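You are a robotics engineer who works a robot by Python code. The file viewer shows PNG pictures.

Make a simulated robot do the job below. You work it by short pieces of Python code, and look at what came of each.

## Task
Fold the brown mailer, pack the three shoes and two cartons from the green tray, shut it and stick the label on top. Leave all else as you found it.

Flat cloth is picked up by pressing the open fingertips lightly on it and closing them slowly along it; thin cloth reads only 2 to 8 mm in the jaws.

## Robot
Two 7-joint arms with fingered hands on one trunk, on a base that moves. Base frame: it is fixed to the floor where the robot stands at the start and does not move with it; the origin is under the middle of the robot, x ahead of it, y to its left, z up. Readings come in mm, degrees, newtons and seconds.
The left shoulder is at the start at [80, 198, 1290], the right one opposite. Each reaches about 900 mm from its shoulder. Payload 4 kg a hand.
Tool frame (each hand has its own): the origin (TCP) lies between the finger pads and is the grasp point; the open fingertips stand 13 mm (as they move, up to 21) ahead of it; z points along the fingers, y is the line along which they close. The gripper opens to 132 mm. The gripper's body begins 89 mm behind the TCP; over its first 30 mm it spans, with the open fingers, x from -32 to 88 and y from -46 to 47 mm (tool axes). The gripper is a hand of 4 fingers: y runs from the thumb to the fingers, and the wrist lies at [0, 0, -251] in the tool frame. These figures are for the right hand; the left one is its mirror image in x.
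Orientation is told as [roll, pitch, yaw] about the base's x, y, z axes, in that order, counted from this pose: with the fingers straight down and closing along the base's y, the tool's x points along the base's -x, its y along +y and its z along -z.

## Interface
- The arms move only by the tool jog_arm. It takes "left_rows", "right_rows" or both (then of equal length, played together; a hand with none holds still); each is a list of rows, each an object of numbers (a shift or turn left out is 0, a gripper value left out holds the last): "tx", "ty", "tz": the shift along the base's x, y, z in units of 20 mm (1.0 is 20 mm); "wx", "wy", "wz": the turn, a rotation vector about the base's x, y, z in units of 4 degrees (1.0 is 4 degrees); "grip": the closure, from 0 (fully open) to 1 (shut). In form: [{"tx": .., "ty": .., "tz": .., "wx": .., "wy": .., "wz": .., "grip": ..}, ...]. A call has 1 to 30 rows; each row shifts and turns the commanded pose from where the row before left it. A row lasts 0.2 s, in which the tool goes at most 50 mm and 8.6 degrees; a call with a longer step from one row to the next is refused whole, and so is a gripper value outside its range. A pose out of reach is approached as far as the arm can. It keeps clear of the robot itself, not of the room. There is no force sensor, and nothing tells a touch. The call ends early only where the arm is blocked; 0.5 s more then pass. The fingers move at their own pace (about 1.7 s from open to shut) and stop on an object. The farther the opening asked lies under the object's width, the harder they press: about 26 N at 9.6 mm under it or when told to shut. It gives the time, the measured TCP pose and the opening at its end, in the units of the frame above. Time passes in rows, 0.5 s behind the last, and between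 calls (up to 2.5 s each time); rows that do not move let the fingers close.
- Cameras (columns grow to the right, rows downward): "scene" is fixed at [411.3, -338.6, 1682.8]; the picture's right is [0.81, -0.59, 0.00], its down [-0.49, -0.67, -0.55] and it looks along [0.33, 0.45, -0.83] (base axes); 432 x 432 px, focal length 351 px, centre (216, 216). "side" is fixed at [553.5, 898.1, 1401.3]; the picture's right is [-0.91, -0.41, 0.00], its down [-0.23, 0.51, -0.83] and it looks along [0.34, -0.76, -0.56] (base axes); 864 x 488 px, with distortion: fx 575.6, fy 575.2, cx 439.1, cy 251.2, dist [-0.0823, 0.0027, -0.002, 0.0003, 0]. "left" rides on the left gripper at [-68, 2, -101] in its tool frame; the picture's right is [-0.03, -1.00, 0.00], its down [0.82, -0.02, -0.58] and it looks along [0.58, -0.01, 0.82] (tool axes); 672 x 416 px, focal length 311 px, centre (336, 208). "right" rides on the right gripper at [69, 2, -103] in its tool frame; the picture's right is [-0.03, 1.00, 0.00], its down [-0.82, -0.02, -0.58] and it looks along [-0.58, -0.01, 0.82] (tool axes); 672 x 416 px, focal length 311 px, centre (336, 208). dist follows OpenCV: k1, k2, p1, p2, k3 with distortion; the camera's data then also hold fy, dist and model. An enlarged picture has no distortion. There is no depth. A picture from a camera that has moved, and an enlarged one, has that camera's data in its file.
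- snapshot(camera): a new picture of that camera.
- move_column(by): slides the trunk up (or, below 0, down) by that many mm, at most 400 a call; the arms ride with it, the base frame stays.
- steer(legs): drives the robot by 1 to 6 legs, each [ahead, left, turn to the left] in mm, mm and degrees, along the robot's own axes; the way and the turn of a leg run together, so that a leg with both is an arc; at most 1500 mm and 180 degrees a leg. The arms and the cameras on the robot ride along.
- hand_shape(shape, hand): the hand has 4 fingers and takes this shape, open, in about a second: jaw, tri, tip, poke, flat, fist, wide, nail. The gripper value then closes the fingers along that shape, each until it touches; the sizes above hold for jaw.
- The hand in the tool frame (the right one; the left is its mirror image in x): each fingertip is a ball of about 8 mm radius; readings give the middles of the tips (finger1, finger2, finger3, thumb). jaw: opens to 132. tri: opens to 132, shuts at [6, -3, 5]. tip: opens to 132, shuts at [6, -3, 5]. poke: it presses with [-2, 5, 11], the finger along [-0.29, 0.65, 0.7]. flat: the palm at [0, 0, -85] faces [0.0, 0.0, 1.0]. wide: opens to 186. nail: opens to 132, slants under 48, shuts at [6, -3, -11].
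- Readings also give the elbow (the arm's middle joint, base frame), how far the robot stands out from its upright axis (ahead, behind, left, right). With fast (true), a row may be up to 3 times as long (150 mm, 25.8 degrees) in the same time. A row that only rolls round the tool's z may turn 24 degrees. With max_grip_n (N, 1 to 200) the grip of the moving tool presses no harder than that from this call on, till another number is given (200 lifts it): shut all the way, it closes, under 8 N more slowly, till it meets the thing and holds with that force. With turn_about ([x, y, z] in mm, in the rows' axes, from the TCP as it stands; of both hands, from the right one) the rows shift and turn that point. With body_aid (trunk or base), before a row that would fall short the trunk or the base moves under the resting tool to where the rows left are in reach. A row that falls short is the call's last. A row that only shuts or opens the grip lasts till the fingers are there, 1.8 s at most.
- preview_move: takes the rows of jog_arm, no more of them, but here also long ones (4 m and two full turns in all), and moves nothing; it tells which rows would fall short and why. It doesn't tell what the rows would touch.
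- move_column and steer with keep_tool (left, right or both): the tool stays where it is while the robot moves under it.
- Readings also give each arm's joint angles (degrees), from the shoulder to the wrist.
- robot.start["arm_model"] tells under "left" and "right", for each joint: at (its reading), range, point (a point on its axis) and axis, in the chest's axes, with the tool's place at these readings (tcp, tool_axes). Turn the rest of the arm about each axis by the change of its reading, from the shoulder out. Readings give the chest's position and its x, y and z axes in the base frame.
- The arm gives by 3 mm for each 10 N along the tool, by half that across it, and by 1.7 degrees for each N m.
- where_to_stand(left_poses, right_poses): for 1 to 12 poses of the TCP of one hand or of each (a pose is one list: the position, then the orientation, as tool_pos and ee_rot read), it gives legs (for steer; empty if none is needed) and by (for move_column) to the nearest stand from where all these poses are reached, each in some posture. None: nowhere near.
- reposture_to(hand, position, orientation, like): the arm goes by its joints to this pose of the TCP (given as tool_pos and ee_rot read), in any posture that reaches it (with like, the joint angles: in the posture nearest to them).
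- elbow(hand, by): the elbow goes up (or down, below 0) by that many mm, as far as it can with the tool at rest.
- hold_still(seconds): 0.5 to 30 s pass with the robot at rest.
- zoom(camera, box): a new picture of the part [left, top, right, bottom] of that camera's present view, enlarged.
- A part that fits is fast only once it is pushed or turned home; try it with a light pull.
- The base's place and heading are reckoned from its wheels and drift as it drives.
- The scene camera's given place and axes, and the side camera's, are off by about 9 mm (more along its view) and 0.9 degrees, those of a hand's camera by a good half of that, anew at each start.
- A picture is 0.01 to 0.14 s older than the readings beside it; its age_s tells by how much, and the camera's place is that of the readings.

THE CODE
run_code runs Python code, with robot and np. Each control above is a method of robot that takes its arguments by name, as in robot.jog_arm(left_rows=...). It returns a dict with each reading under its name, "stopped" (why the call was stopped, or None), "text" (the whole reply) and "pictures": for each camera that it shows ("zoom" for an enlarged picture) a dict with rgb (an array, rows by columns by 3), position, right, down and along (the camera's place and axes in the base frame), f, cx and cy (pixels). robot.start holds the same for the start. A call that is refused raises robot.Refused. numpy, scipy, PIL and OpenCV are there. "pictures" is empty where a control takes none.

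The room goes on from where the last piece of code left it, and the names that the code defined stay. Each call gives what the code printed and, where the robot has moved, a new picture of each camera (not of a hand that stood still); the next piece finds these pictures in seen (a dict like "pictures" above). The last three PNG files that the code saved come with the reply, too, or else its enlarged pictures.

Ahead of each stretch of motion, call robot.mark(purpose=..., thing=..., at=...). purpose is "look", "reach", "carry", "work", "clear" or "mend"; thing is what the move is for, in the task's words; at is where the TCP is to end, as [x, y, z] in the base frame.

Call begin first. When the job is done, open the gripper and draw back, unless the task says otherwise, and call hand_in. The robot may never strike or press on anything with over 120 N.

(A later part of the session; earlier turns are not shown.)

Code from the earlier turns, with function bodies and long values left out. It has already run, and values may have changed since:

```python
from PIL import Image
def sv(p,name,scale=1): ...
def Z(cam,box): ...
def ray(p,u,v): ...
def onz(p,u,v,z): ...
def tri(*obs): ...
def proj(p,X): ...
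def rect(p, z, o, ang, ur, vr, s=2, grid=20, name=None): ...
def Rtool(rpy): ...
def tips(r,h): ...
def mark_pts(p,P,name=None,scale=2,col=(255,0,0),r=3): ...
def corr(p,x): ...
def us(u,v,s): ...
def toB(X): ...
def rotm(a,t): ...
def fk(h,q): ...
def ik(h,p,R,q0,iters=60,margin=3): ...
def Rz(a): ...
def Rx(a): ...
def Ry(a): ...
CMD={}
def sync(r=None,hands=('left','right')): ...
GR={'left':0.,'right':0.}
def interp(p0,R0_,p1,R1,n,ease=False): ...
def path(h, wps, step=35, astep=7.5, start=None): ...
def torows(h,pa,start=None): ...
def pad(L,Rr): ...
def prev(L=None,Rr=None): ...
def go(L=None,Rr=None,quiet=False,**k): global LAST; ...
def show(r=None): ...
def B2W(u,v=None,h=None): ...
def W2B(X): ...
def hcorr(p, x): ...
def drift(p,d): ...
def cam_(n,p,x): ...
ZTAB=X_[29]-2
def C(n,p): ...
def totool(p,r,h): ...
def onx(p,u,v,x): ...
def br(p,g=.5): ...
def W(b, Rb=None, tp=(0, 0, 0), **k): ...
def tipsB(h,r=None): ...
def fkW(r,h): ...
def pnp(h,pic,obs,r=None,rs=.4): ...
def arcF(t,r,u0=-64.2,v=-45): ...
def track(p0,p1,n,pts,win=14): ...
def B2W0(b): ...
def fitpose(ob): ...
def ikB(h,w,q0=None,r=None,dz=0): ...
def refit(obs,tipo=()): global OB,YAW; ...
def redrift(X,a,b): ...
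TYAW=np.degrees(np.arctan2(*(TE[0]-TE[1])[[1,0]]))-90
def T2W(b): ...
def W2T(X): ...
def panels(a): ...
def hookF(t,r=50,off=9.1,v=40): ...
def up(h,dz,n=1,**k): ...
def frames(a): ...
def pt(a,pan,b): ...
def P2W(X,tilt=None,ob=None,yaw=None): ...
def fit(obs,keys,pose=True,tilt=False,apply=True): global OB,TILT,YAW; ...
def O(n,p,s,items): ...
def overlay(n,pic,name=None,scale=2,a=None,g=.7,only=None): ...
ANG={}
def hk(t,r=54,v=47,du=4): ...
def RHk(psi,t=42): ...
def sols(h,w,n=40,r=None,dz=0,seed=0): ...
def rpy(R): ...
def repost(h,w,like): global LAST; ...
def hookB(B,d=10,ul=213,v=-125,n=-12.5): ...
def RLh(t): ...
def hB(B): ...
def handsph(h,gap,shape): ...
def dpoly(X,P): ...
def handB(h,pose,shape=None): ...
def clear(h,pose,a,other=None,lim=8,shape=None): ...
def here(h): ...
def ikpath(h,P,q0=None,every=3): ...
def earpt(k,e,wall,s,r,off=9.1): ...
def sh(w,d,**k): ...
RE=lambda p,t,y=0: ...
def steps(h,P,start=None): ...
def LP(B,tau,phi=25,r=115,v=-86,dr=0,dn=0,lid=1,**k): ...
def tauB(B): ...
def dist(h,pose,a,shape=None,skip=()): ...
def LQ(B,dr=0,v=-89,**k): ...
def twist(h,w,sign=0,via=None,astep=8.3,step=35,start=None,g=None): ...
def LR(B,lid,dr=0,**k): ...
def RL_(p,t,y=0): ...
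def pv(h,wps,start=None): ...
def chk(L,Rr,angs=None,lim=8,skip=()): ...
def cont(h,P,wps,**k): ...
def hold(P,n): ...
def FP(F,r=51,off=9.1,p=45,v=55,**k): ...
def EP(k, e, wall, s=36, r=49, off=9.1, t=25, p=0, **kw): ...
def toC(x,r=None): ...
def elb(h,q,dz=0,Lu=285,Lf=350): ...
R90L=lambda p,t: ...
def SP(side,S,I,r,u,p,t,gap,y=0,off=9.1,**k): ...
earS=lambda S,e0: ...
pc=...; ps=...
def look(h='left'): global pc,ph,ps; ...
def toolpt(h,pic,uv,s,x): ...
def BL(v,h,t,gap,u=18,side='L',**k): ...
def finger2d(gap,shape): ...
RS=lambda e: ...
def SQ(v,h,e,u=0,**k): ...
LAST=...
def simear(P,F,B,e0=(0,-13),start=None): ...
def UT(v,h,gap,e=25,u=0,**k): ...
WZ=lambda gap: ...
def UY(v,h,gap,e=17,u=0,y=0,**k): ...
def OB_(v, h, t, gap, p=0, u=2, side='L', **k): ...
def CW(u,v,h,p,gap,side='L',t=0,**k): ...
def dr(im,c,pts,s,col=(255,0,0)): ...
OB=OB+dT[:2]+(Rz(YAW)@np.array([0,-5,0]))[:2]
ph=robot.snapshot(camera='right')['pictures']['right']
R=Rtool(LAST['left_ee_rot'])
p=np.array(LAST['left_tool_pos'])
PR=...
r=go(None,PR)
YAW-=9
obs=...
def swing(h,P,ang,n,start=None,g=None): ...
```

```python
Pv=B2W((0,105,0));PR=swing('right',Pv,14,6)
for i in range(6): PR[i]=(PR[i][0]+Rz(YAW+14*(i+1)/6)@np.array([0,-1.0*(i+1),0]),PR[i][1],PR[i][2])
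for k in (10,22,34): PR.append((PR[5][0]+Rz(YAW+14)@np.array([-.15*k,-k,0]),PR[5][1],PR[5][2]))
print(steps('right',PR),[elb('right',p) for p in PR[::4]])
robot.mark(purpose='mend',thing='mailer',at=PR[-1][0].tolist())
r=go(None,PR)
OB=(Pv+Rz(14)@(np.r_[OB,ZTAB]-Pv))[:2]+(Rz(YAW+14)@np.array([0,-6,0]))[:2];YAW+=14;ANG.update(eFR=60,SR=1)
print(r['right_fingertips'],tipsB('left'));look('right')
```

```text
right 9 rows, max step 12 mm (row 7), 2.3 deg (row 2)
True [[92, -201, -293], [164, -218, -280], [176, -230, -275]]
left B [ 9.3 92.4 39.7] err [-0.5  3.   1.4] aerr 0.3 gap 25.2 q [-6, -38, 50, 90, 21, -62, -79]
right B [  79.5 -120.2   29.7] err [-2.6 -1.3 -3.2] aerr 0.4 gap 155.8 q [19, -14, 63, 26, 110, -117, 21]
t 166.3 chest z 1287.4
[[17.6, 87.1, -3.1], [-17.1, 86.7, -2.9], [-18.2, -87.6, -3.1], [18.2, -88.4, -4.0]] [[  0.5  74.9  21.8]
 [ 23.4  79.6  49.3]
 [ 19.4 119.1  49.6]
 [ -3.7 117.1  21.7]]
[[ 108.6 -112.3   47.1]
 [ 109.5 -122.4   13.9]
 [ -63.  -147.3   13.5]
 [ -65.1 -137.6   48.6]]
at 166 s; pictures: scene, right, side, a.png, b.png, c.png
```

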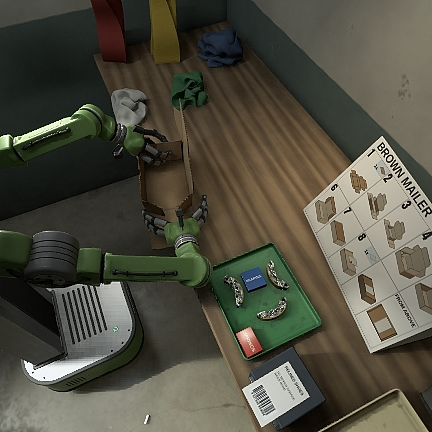

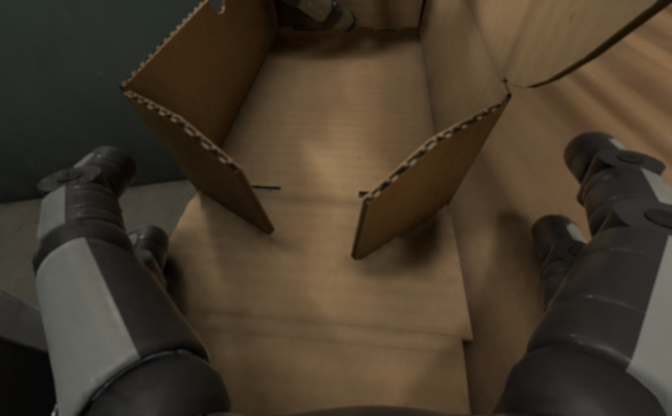

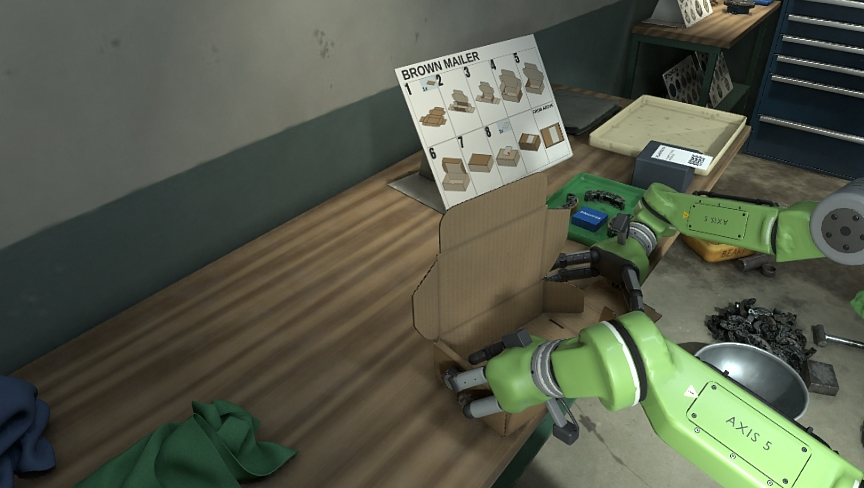

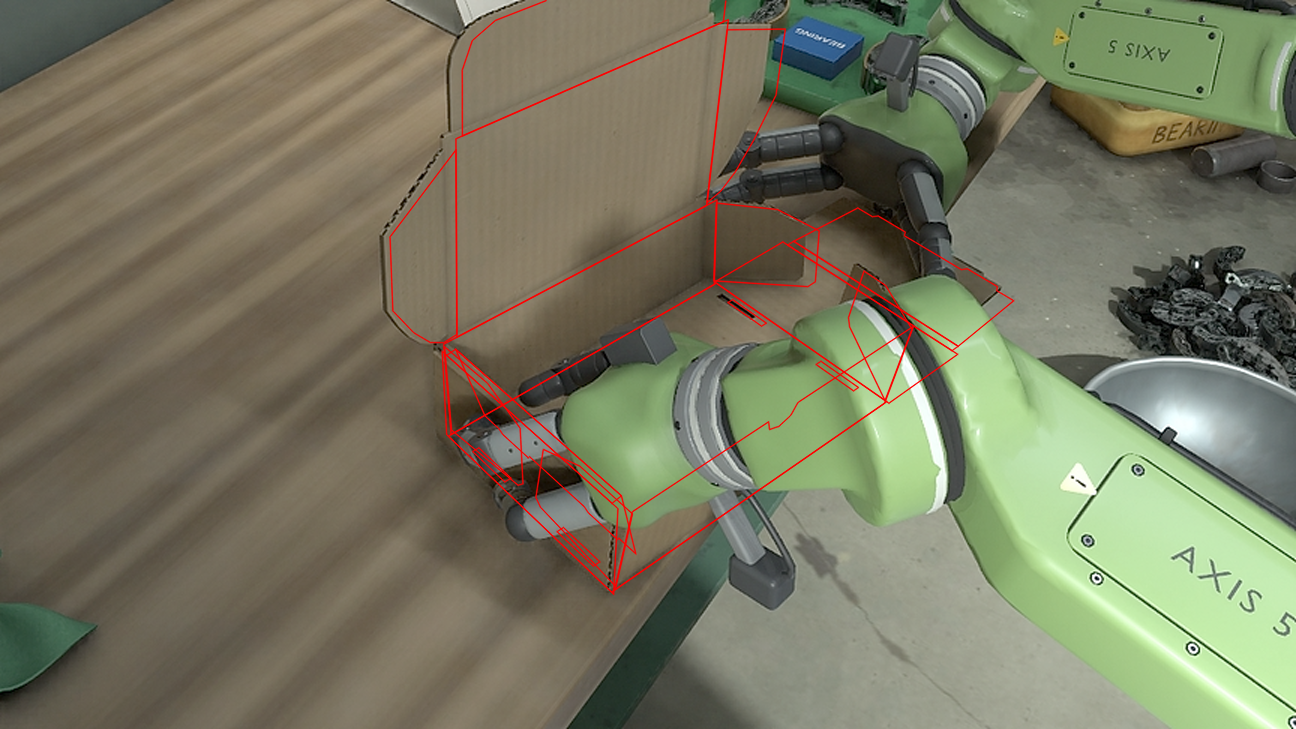

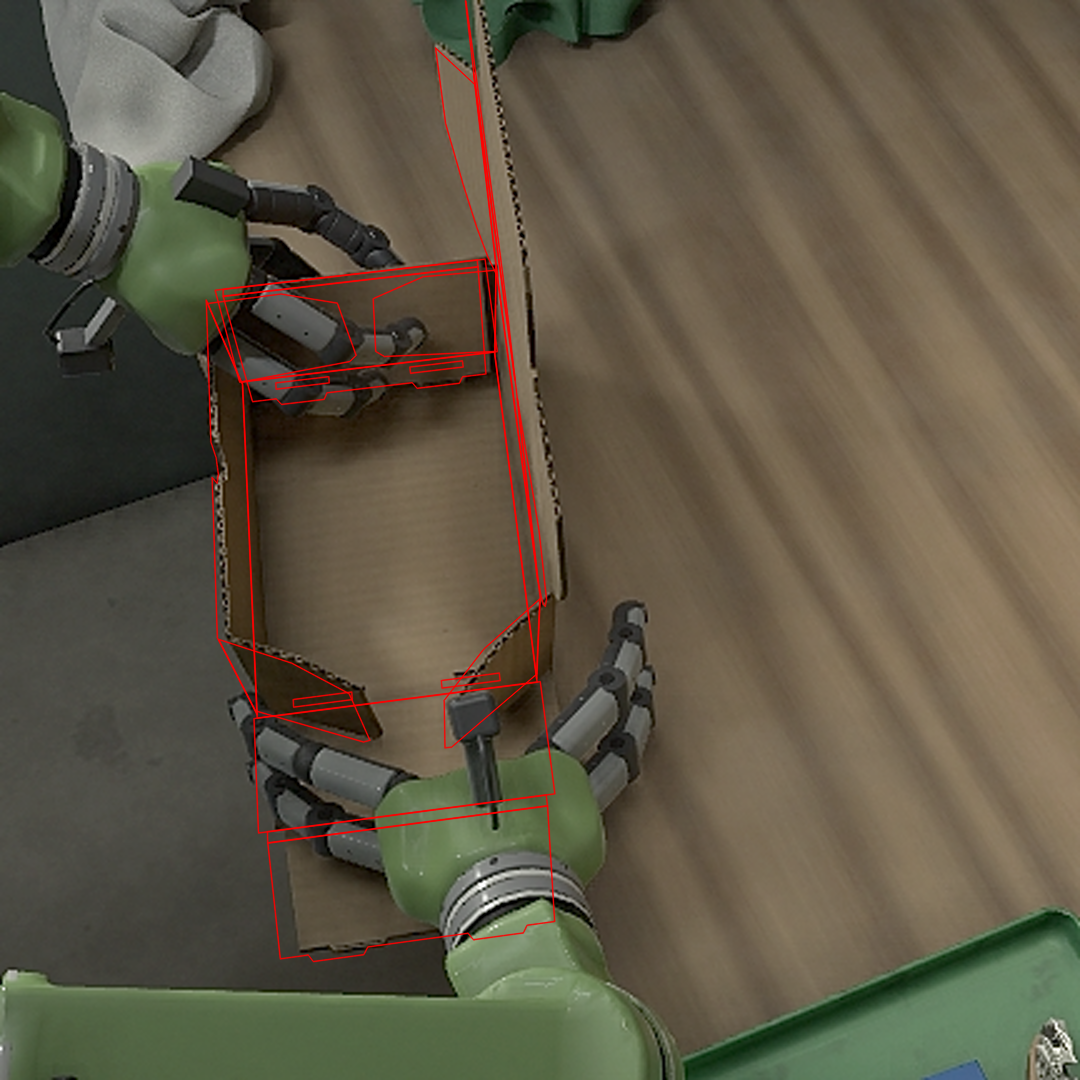

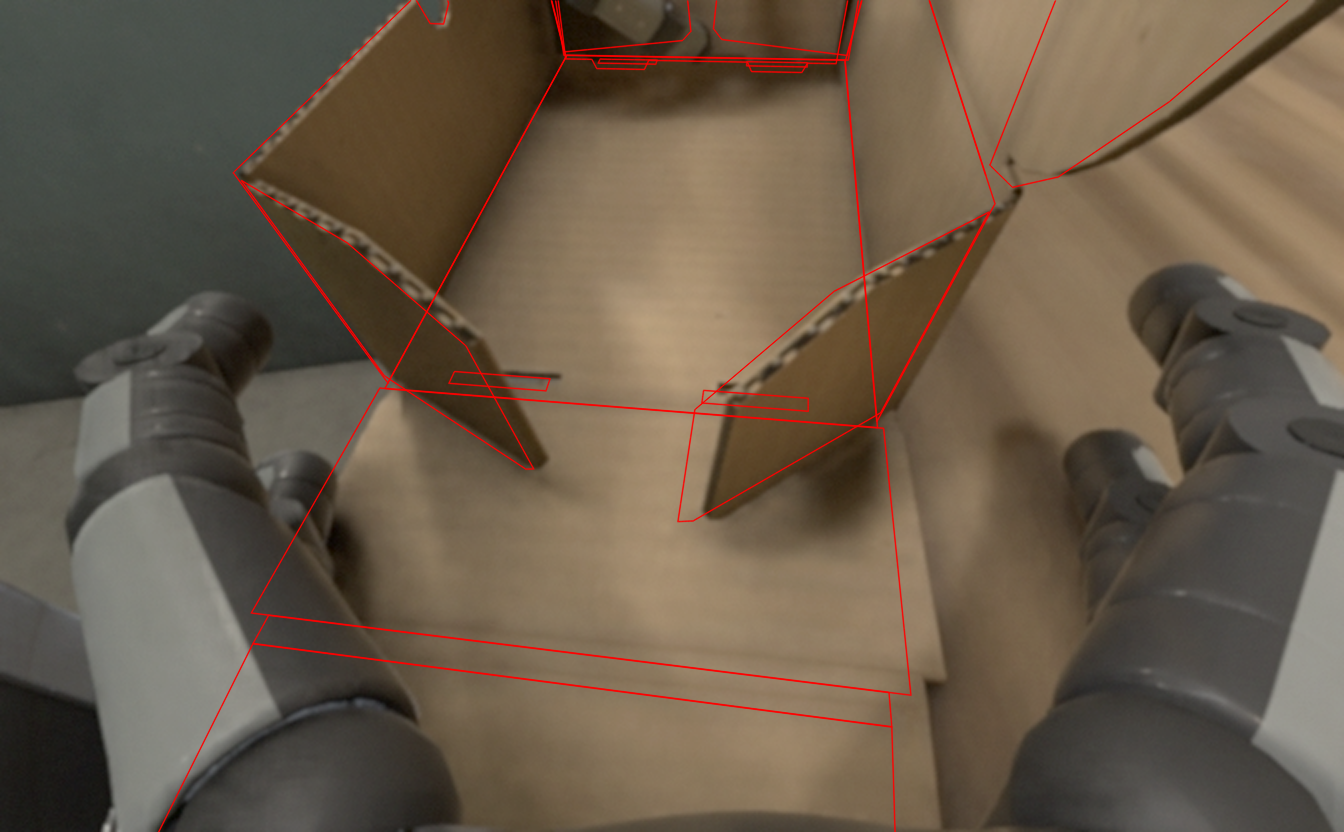

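```python
obs=O('scene',pc,2.5,[('F',(-129,-105),(228,638)),('IR',(-60.2,-237.7),(300,949)),('eFR',(-110.8,-166.3),(364,690)),('B',(129,-105),(551,597)),('SL',(67.5,171),(492,258))])
obs+=O('side',ps,1.5,[('SL',(-67.5,107),(610,591)),('B',(129,-105),(706,198)),('lid',(257.5,96),(443,136)),('dL',(231.7,150.2),(381,235)),('IR',(-60.2,-237.7),(1000,289)),('dR',(231.7,-150.2),(770,25)),('base',(48.8,-101.2),(718,295))])
obs+=O('right',ph,2,[('base',(21.2,-101.2),(720,388)),('base',(-21.2,-101.2),(560,380)),('F',(-129,-105),(243,175)),('B',(129,-105),(1020,192)),('eFR',(-110.8,-166.3),(481,338)),('eBR',(110.8,-166.3),(731,402)),('eFR',(-70,-165),(543,462)),('eBR',(71,-165),(712,513)),('SR',(67.5,-171),(945,681))])
fit(obs,['F','B','SL','eFR','eBR','lid','dL','dR','SR'])
overlay('right',ph,'c.png',2)
print(tipsB('left'),tipsB('right'));print(W2B(CMD['right'][0]+CMD['right'][1]@np.array([18,0,-3])))
PR=path('right',[UY(-122,51.5,164,17,8,4,n=1),UY(-116,51.5,168,17,2,1,n=1),UY(-102,51.5,168,17,1,0,n=1),UY(-91,51.5,166,17,1,0,n=1),UY(-84,51.5,162,17,1,0,n=1)])
steps('right',PR);chk(None,PR,lim=9)
```

```text
T [54.9 23.1] yaw-T -14.7 tilt [ 0.  0. -0.] {'F': 81.6, 'B': 84.6, 'SL': 90.0, 'eFR': 58.1, 'eBR': 49.2, 'lid': 3.1, 'dL': 17.5, 'dR': -1.2, 'SR': 2.3}
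res [1.6 1.1 3.7 3.4 1.7 0.2 0.7 0.3 0.4 1.2 0.3 1.6 1.6 2.7 2.1 0.5 0.1 0.5 2.6 0.3 1.5]
[[ -2.2  73.2  21.8]
 [ 20.8  77.5  49.3]
 [ 17.6 117.   49.6]
 [ -5.6 115.5  21.7]] [[ 102.3 -116.    47.1]
 [ 103.  -126.1   13.9]
 [ -69.9 -147.7   13.5]
 [ -71.8 -138.    48.6]]
[  17.5 -124.1   50.9]
right 5 rows, max step 14 mm (row 2), 3.2 deg (row 0)
2 ['R F:ball-c 8', 'R eFR:ball-c 8']
3 ['R F:dist-c 6', 'R eFR:dip-c 7', 'R dR:mid+c 7']
4 ['R F:mid-c 0', 'R B:mid+c 4', 'R eFR:mid-c 0', 'R eBR:mid+c 4', 'R dR:mid+c 3']
at 166 s; pictures: c.png
```

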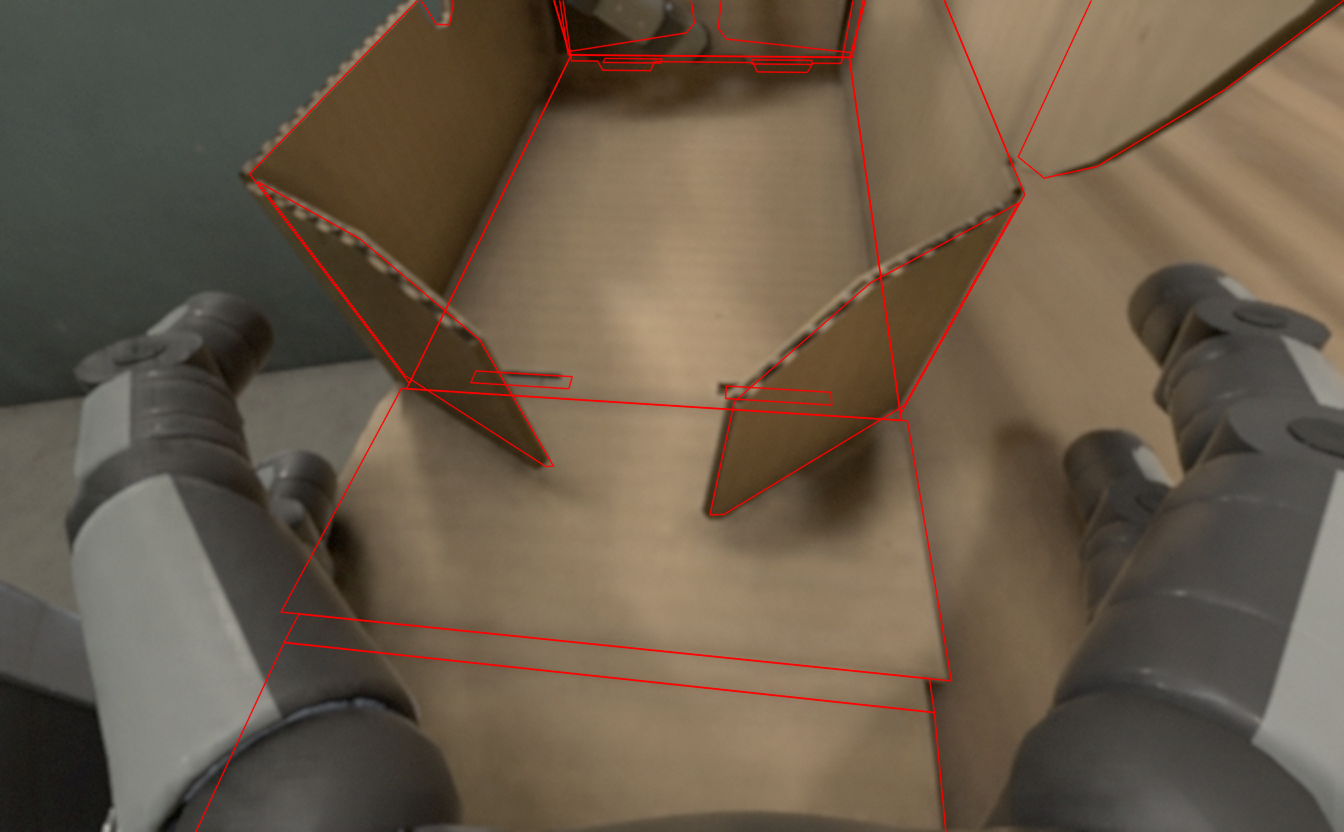

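```python
PR=path('right',[UY(-122,52,170,17,7,4,n=1),UY(-116,52,178,17,0,1,n=1),UY(-103,52,178,17,-.5,0,n=1),UY(-92,52,176,17,-.5,0,n=1),UY(-88,52,164,17,-.5,0,n=1),UY(-86,52,150,17,0,0,n=1),UY(-84,52,136,17,.5,0,n=1),UY(-84,52,122,17,1,0,n=1)])
steps('right',PR);chk(None,PR[:5],lim=5)
robot.mark(purpose='reach',thing='front and back walls of the mailer',at=PR[-1][0].tolist())
r=go(None,hold(PR,1),max_grip_n=200);print(r['right_fingertips'],tipsB('left'));ANG.update(F=90.5,B=90.5)
look('right')
```

```text
right 8 rows, max step 13 mm (row 2), 3.2 deg (row 0)
4 ['R F:mid-c 5', 'R dR:mid+c 5']
left B [ 3.7 94.8 39.6] err [-0.4  3.   1.3] aerr 0.3 gap 23.5 q [-6, -38, 50, 90, 21, -62, -79]
right B [  1.5 -95.7  35.2] err [-0.3 -1.7 -1.1] aerr 0.2 gap 134.2 q [14, -27, 68, 35, 106, -102, 19]
t 168.7 chest z 1287.4
[[18.0, 74.8, 2.9], [-17.8, 72.9, 4.4], [-17.8, -75.7, 2.9], [17.3, -76.0, 2.9]] [[ -2.8  73.2  22.9]
 [ 20.9  77.5  49.2]
 [ 17.7 117.1  49.5]
 [ -5.2 115.1  21.8]]
[[ 76.4 -87.8  51.4]
 [ 74.4 -96.8  16.7]
 [-74.2 -97.9  17.4]
 [-74.4 -87.7  51. ]]
at 169 s; pictures: scene, right, side, a.png, b.png, c.png
```

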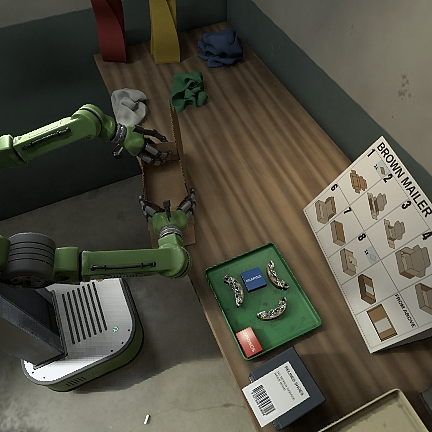

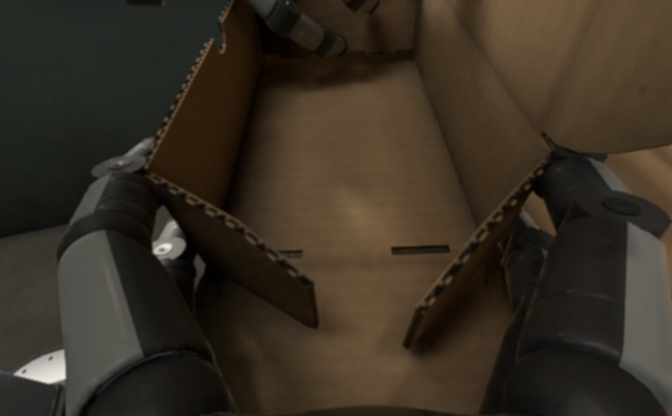

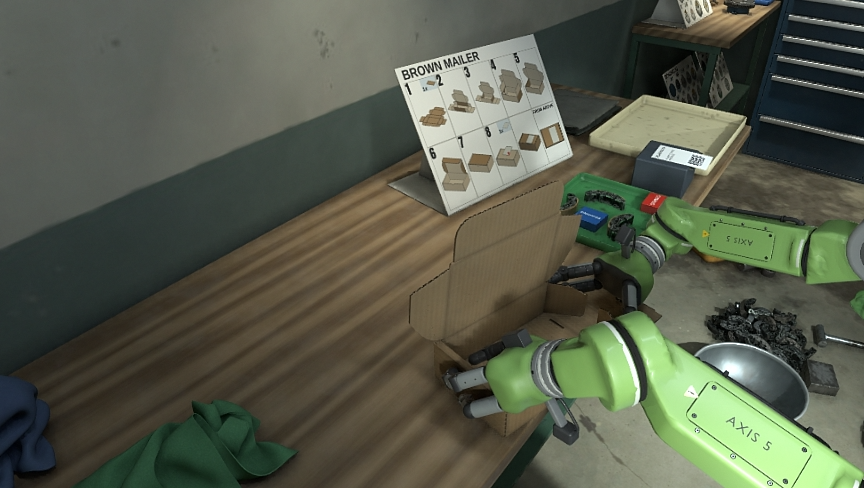

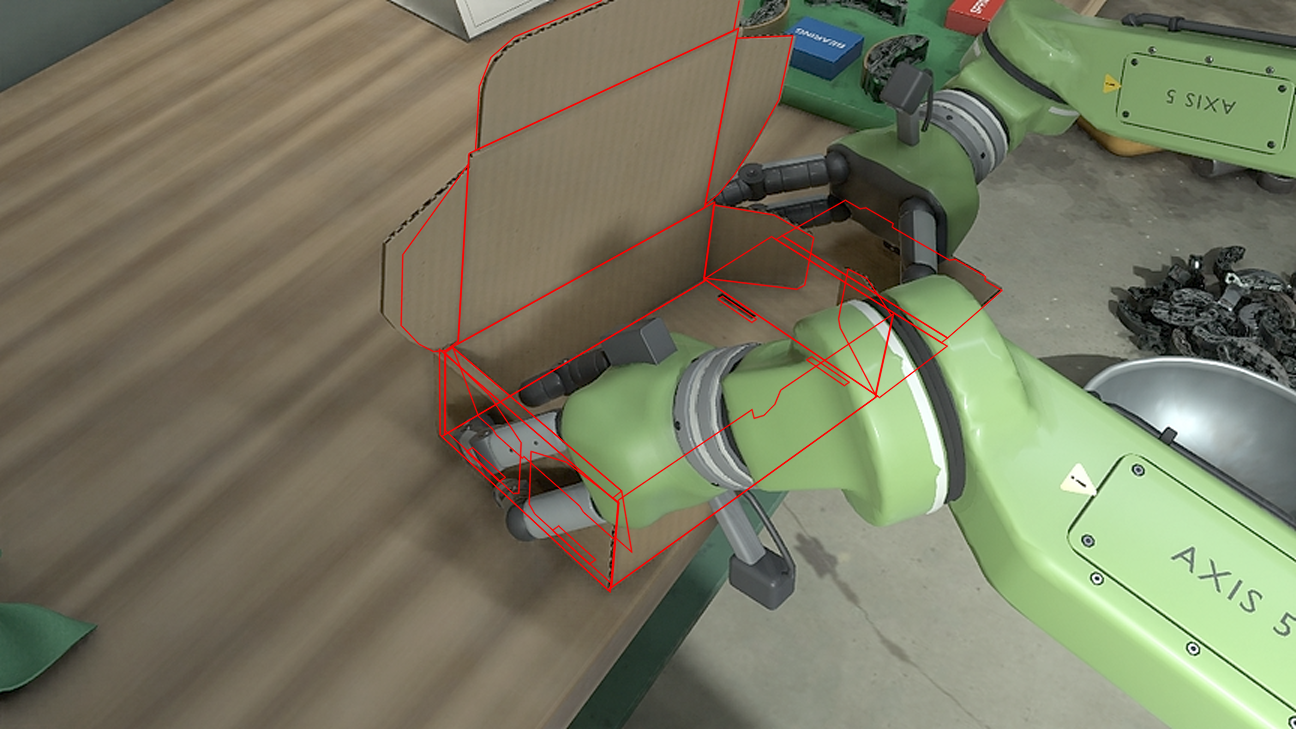

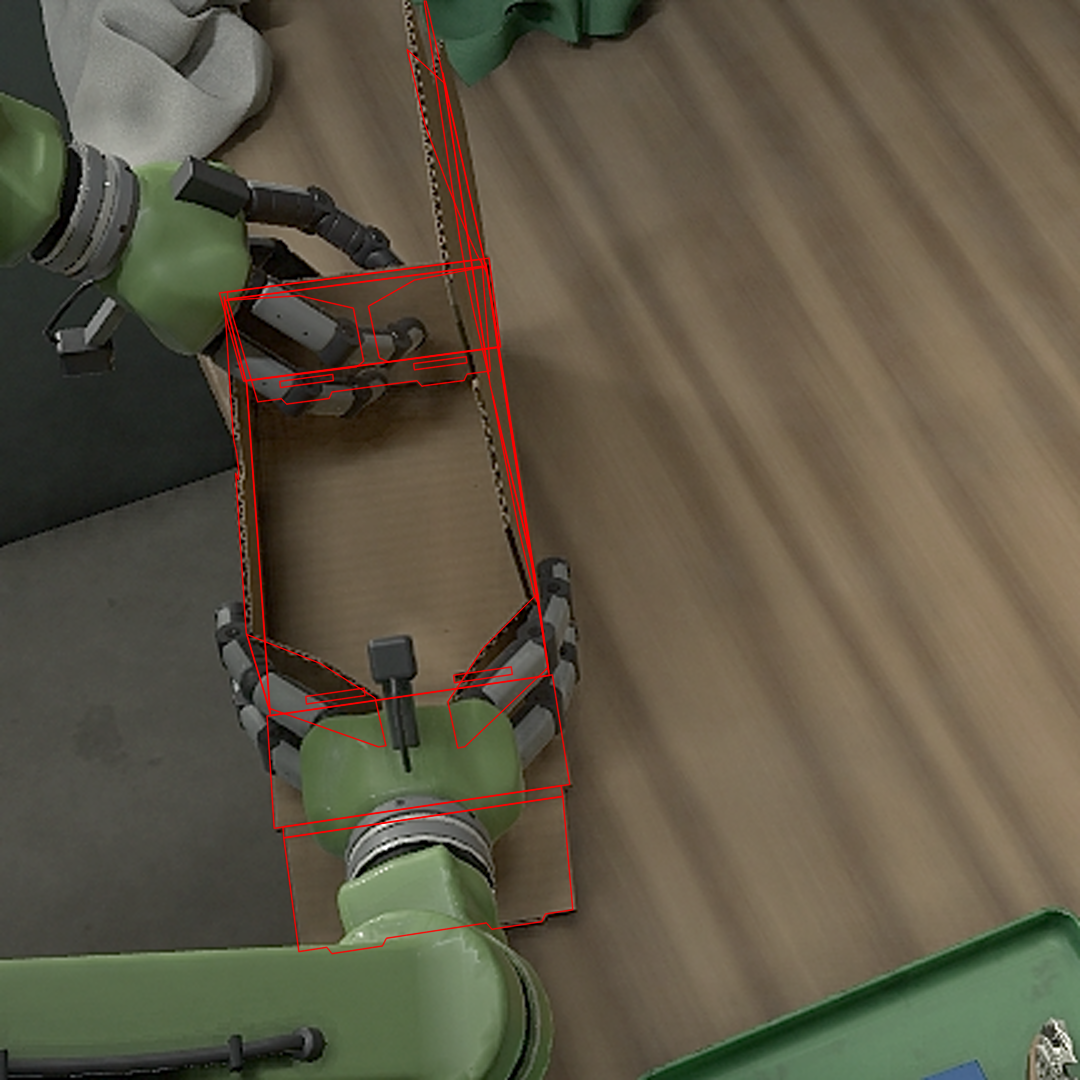

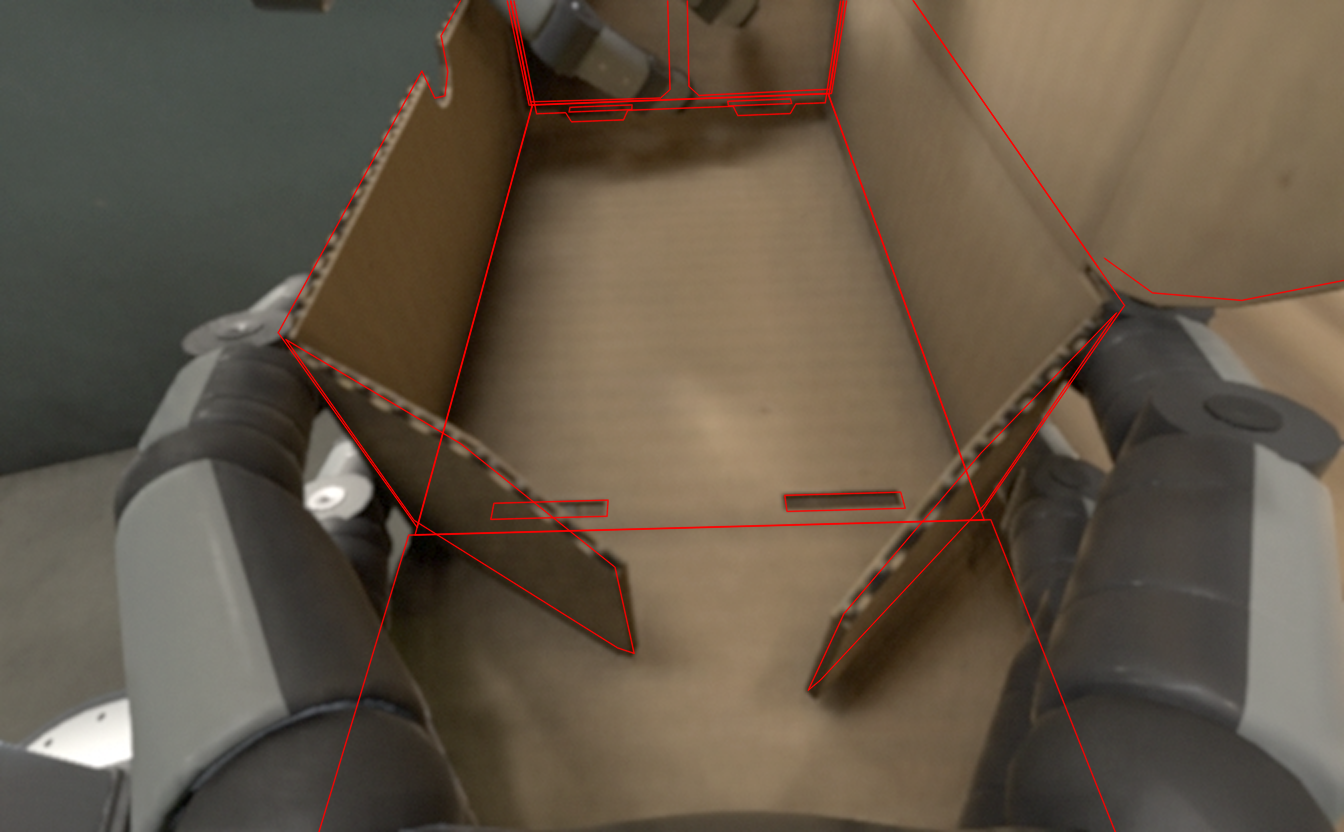

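```python
Pv=B2W((0,-92,0));PR=swing('right',Pv,5.6,5)
OB=(Pv+Rz(4.4)@(np.r_[OB,ZTAB]-Pv))[:2];YAW+=4.4
print(tipsB('left'),W2T(np.r_[OB,ZTAB]),YAW-TYAW)
PL=path('left',[CW(44,97,43,53,34,n=5)])
print([elb('left',p) for p in PL[::2]],steps('left',PL));chk(PL,None,lim=6,skip=('IL:ball','SL:ball','eFL:ball','eBL:ball','IL:dist','SL:dist'))
robot.mark(purpose='work',thing='left inner wall of the mailer',at=PL[-1][0].tolist())
r=go(PL,PR);print(r['left_fingertips'],tipsB('right'))
look('left');ph=robot.snapshot(camera='right')['pictures']['right'];overlay('right',ph,'c.png',2)
```

```text
[[  9.9  72.9  22.9]
 [ 33.8  75.4  49.2]
 [ 33.6 115.1  49.5]
 [ 10.7 114.9  21.8]] [48.  24.6 -0. ] -10.305971199720169
left 5 rows, max step 5 mm (row 2), 0.8 deg (row 1)
[[46, 202, -291], [50, 201, -291], [54, 201, -292]] True
3 ['L B:ball+o 6']
4 ['L F:cam 4', 'L B:ball+o 2', 'L lid:ball+o 3', 'L eFL:cam 4', 'L SL:cam 2']
left B [37.7 99.1 46.1] err [-1.3  2.9  0.1] aerr 0.4 gap 30.9 q [-5, -36, 48, 89, 22, -57, -82]
right B [  1.4 -94.7  34.5] err [ 0.1 -0.8 -1.8] aerr 0.8 gap 126.4 q [14, -21, 66, 31, 108, -108, 20]
t 170.9 chest z 1287.4
[[-17.5, 24.9, 6.3], [18.2, 20.0, 4.3], [17.8, -25.8, 5.4], [-19.1, -23.1, 6.4]] [[ 74.3 -85.   50.5]
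 [ 74.5 -94.3  15.9]
 [-71.9 -96.8  17.2]
 [-72.1 -85.6  51.3]]
[[ 32.   74.2  28.4]
 [ 52.   79.1  58. ]
 [ 52.9 124.9  56.9]
 [ 31.3 122.2  26.9]]
at 171 s; pictures: scene, right, left, side, a.png, b.png, c.png
```

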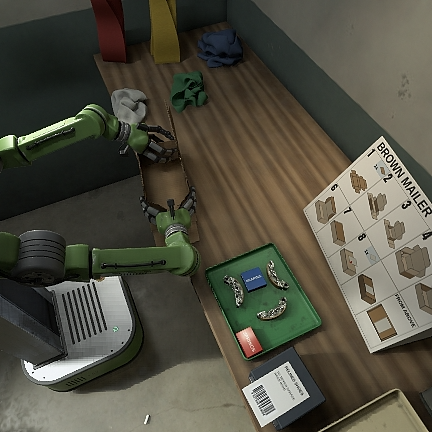

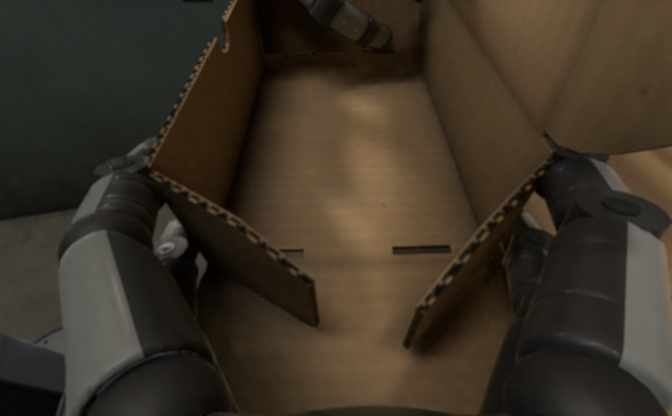

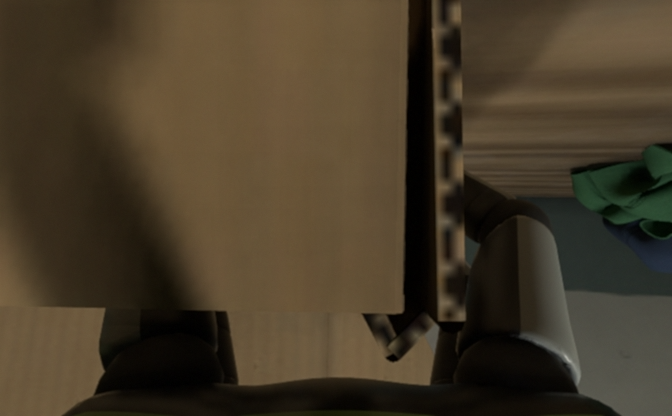

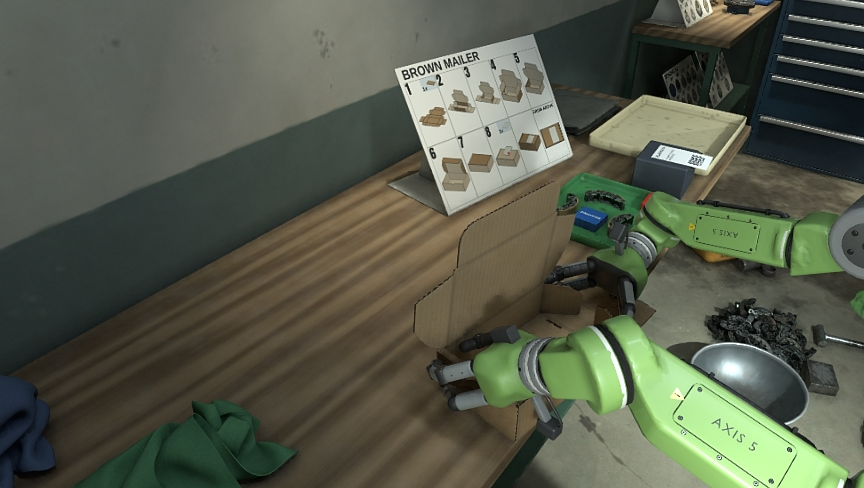

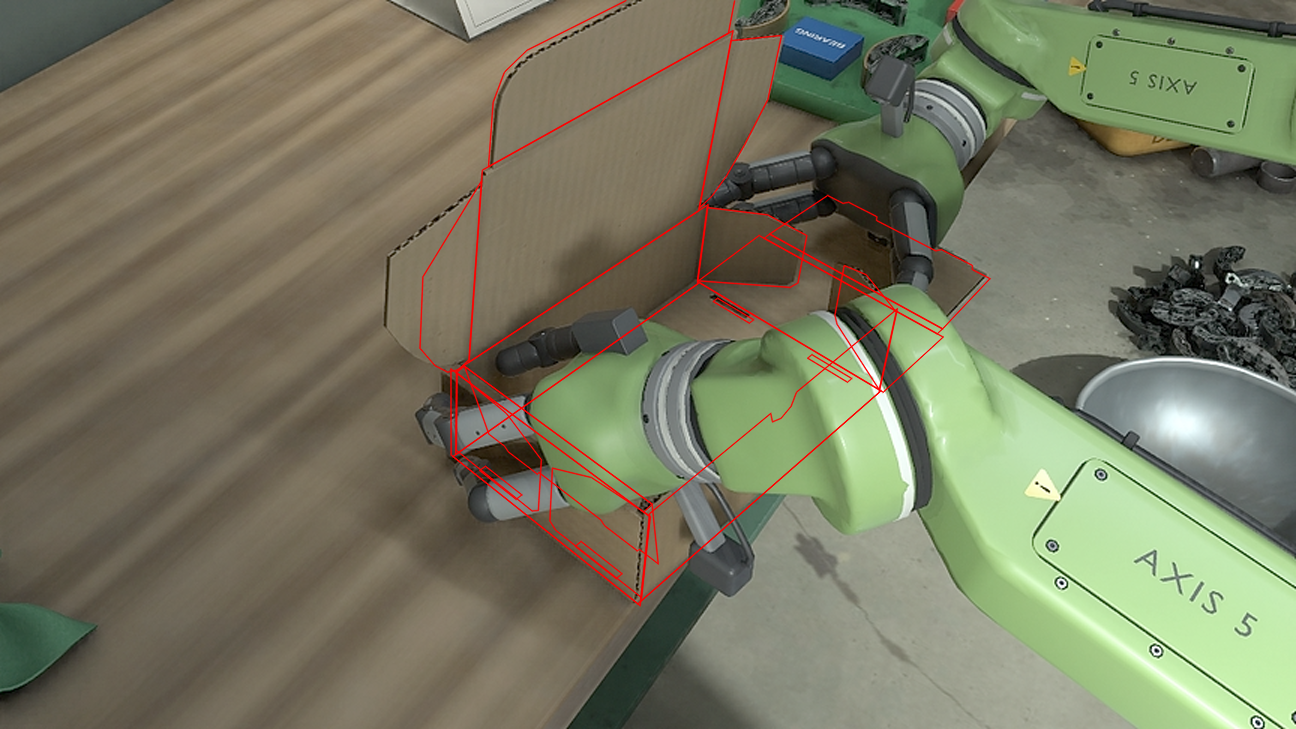

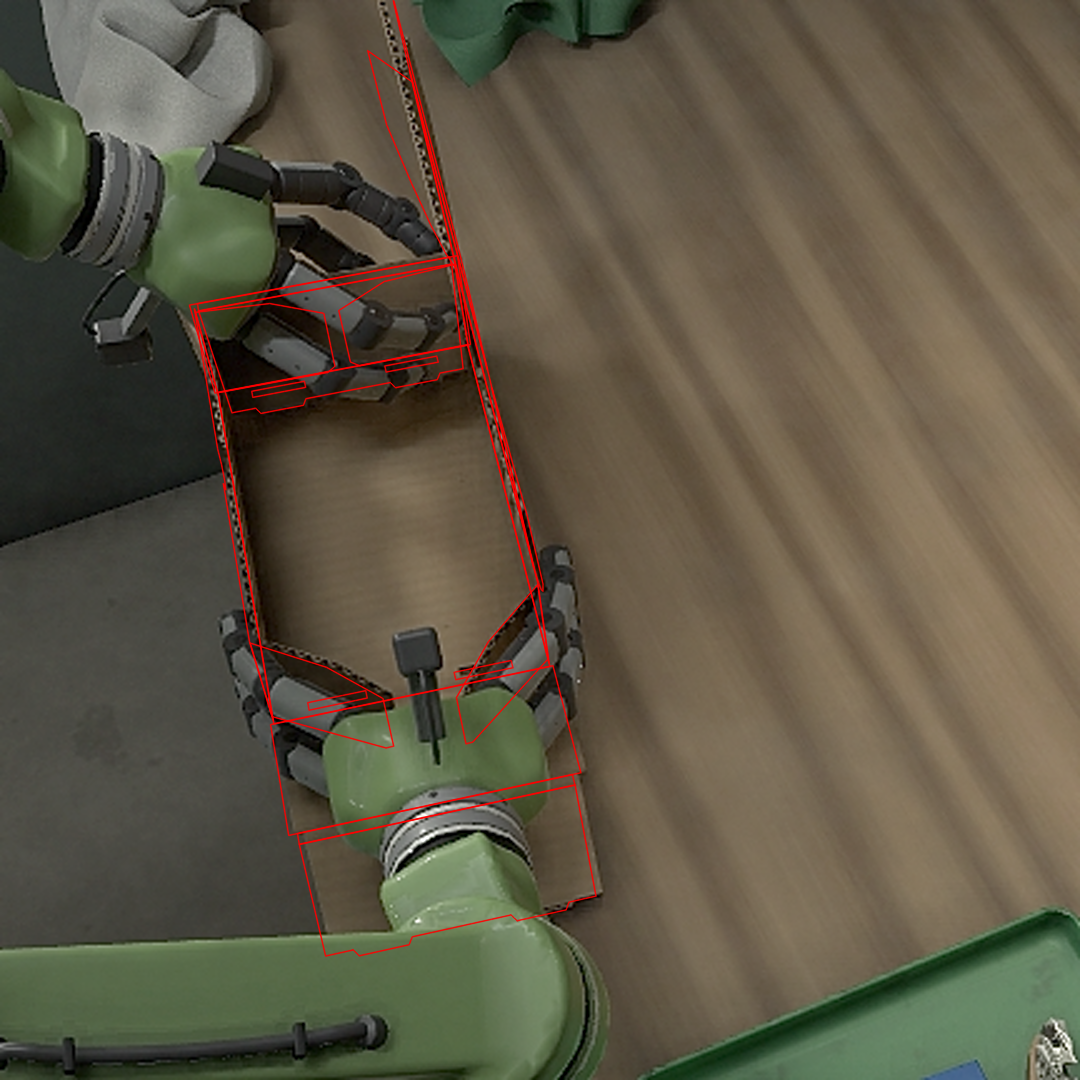

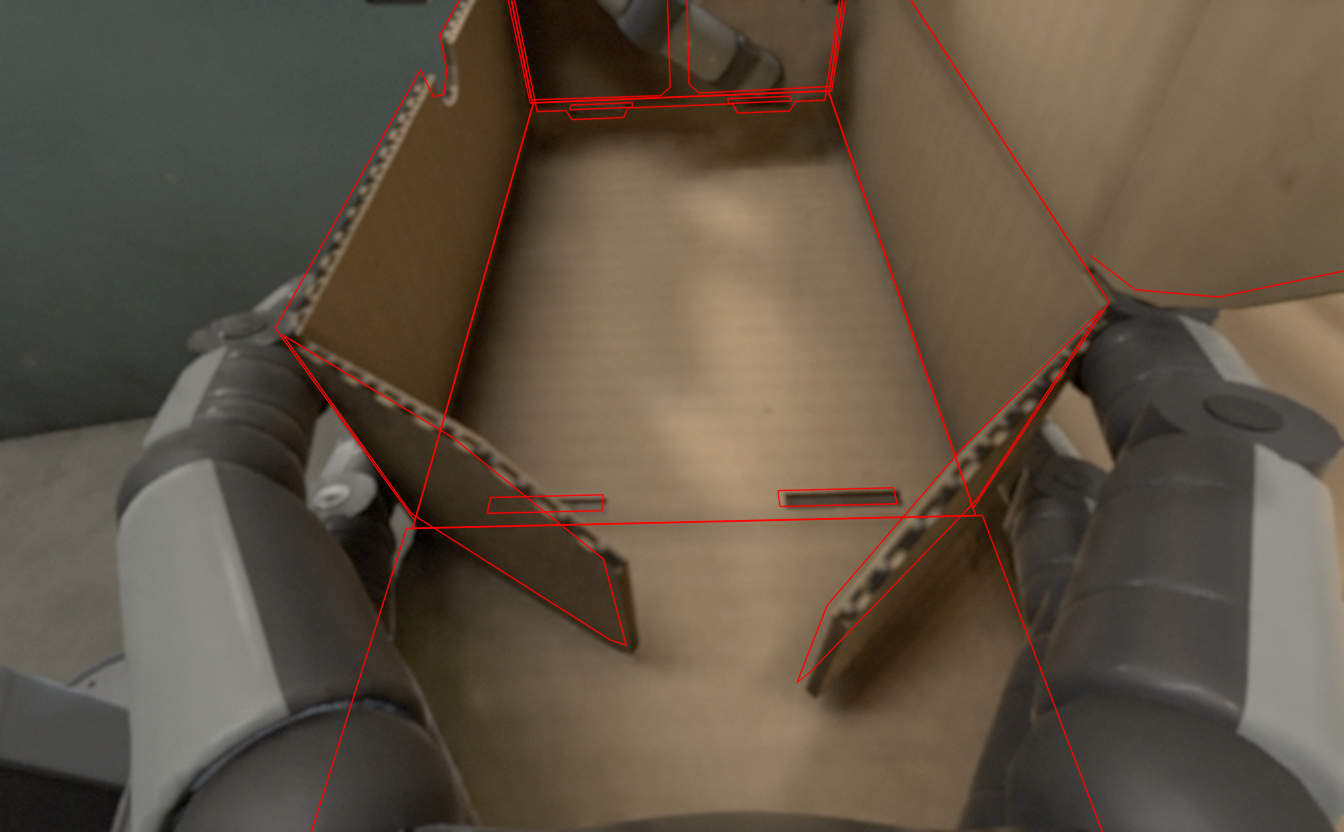

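```python
PL=path('left',[CW(45,99,41,53,24,n=1),CW(45,100.5,38,54,12,n=1),CW(45,101.5,35,55,0,n=1),CW(45,101.5,33,55,0,n=1)])
PR=hold([here('right')],3)
robot.mark(purpose='work',thing='left inner wall of the mailer',at=PL[-1][0].tolist())
r=go(PL,PR,max_grip_n=20);print(r['left_fingertips'],tipsB('left'),r['left_ee_rot'])
def tabs(cam='right',box=[262,10,432,70],name='a.png',m=110):
    pr=robot.zoom(camera=cam,box=box)['pictures']['zoom']
    im=pr['rgb'].astype(float);im=np.clip((im/m)**.6,0,1)*255;Image.fromarray(im.astype(np.uint8)).resize((int(im.shape[1]*1.9),int(im.shape[0]*1.9)),Image.LANCZOS).save(name)
tabs();tabs('left',[272,216,592,416],'b.png',160)
```

```text
left B [ 39.4 102.6  38.1] err [-1.   1.6  2.2] aerr 0.5 gap 19.3 q [-4, -35, 46, 88, 21, -52, -86]
right B [  1.1 -94.4  34.5] err [-0.1 -0.4 -1.8] aerr 1.1 gap 125.9 q [14, -22, 66, 31, 108, -108, 20]
t 172.4 chest z 1287.5
[[-17.7, 27.8, 5.6], [17.6, 14.9, 4.9], [17.3, -14.9, 4.9], [-18.9, -15.2, 4.2]] [[ 33.5  74.9  20.3]
 [ 53.4  87.5  49.5]
 [ 53.5 117.3  49.4]
 [ 32.  117.9  20.3]] [-0.4, 54.7, 156.3]
at 173 s; pictures: scene, left, side, a.png, b.png
```

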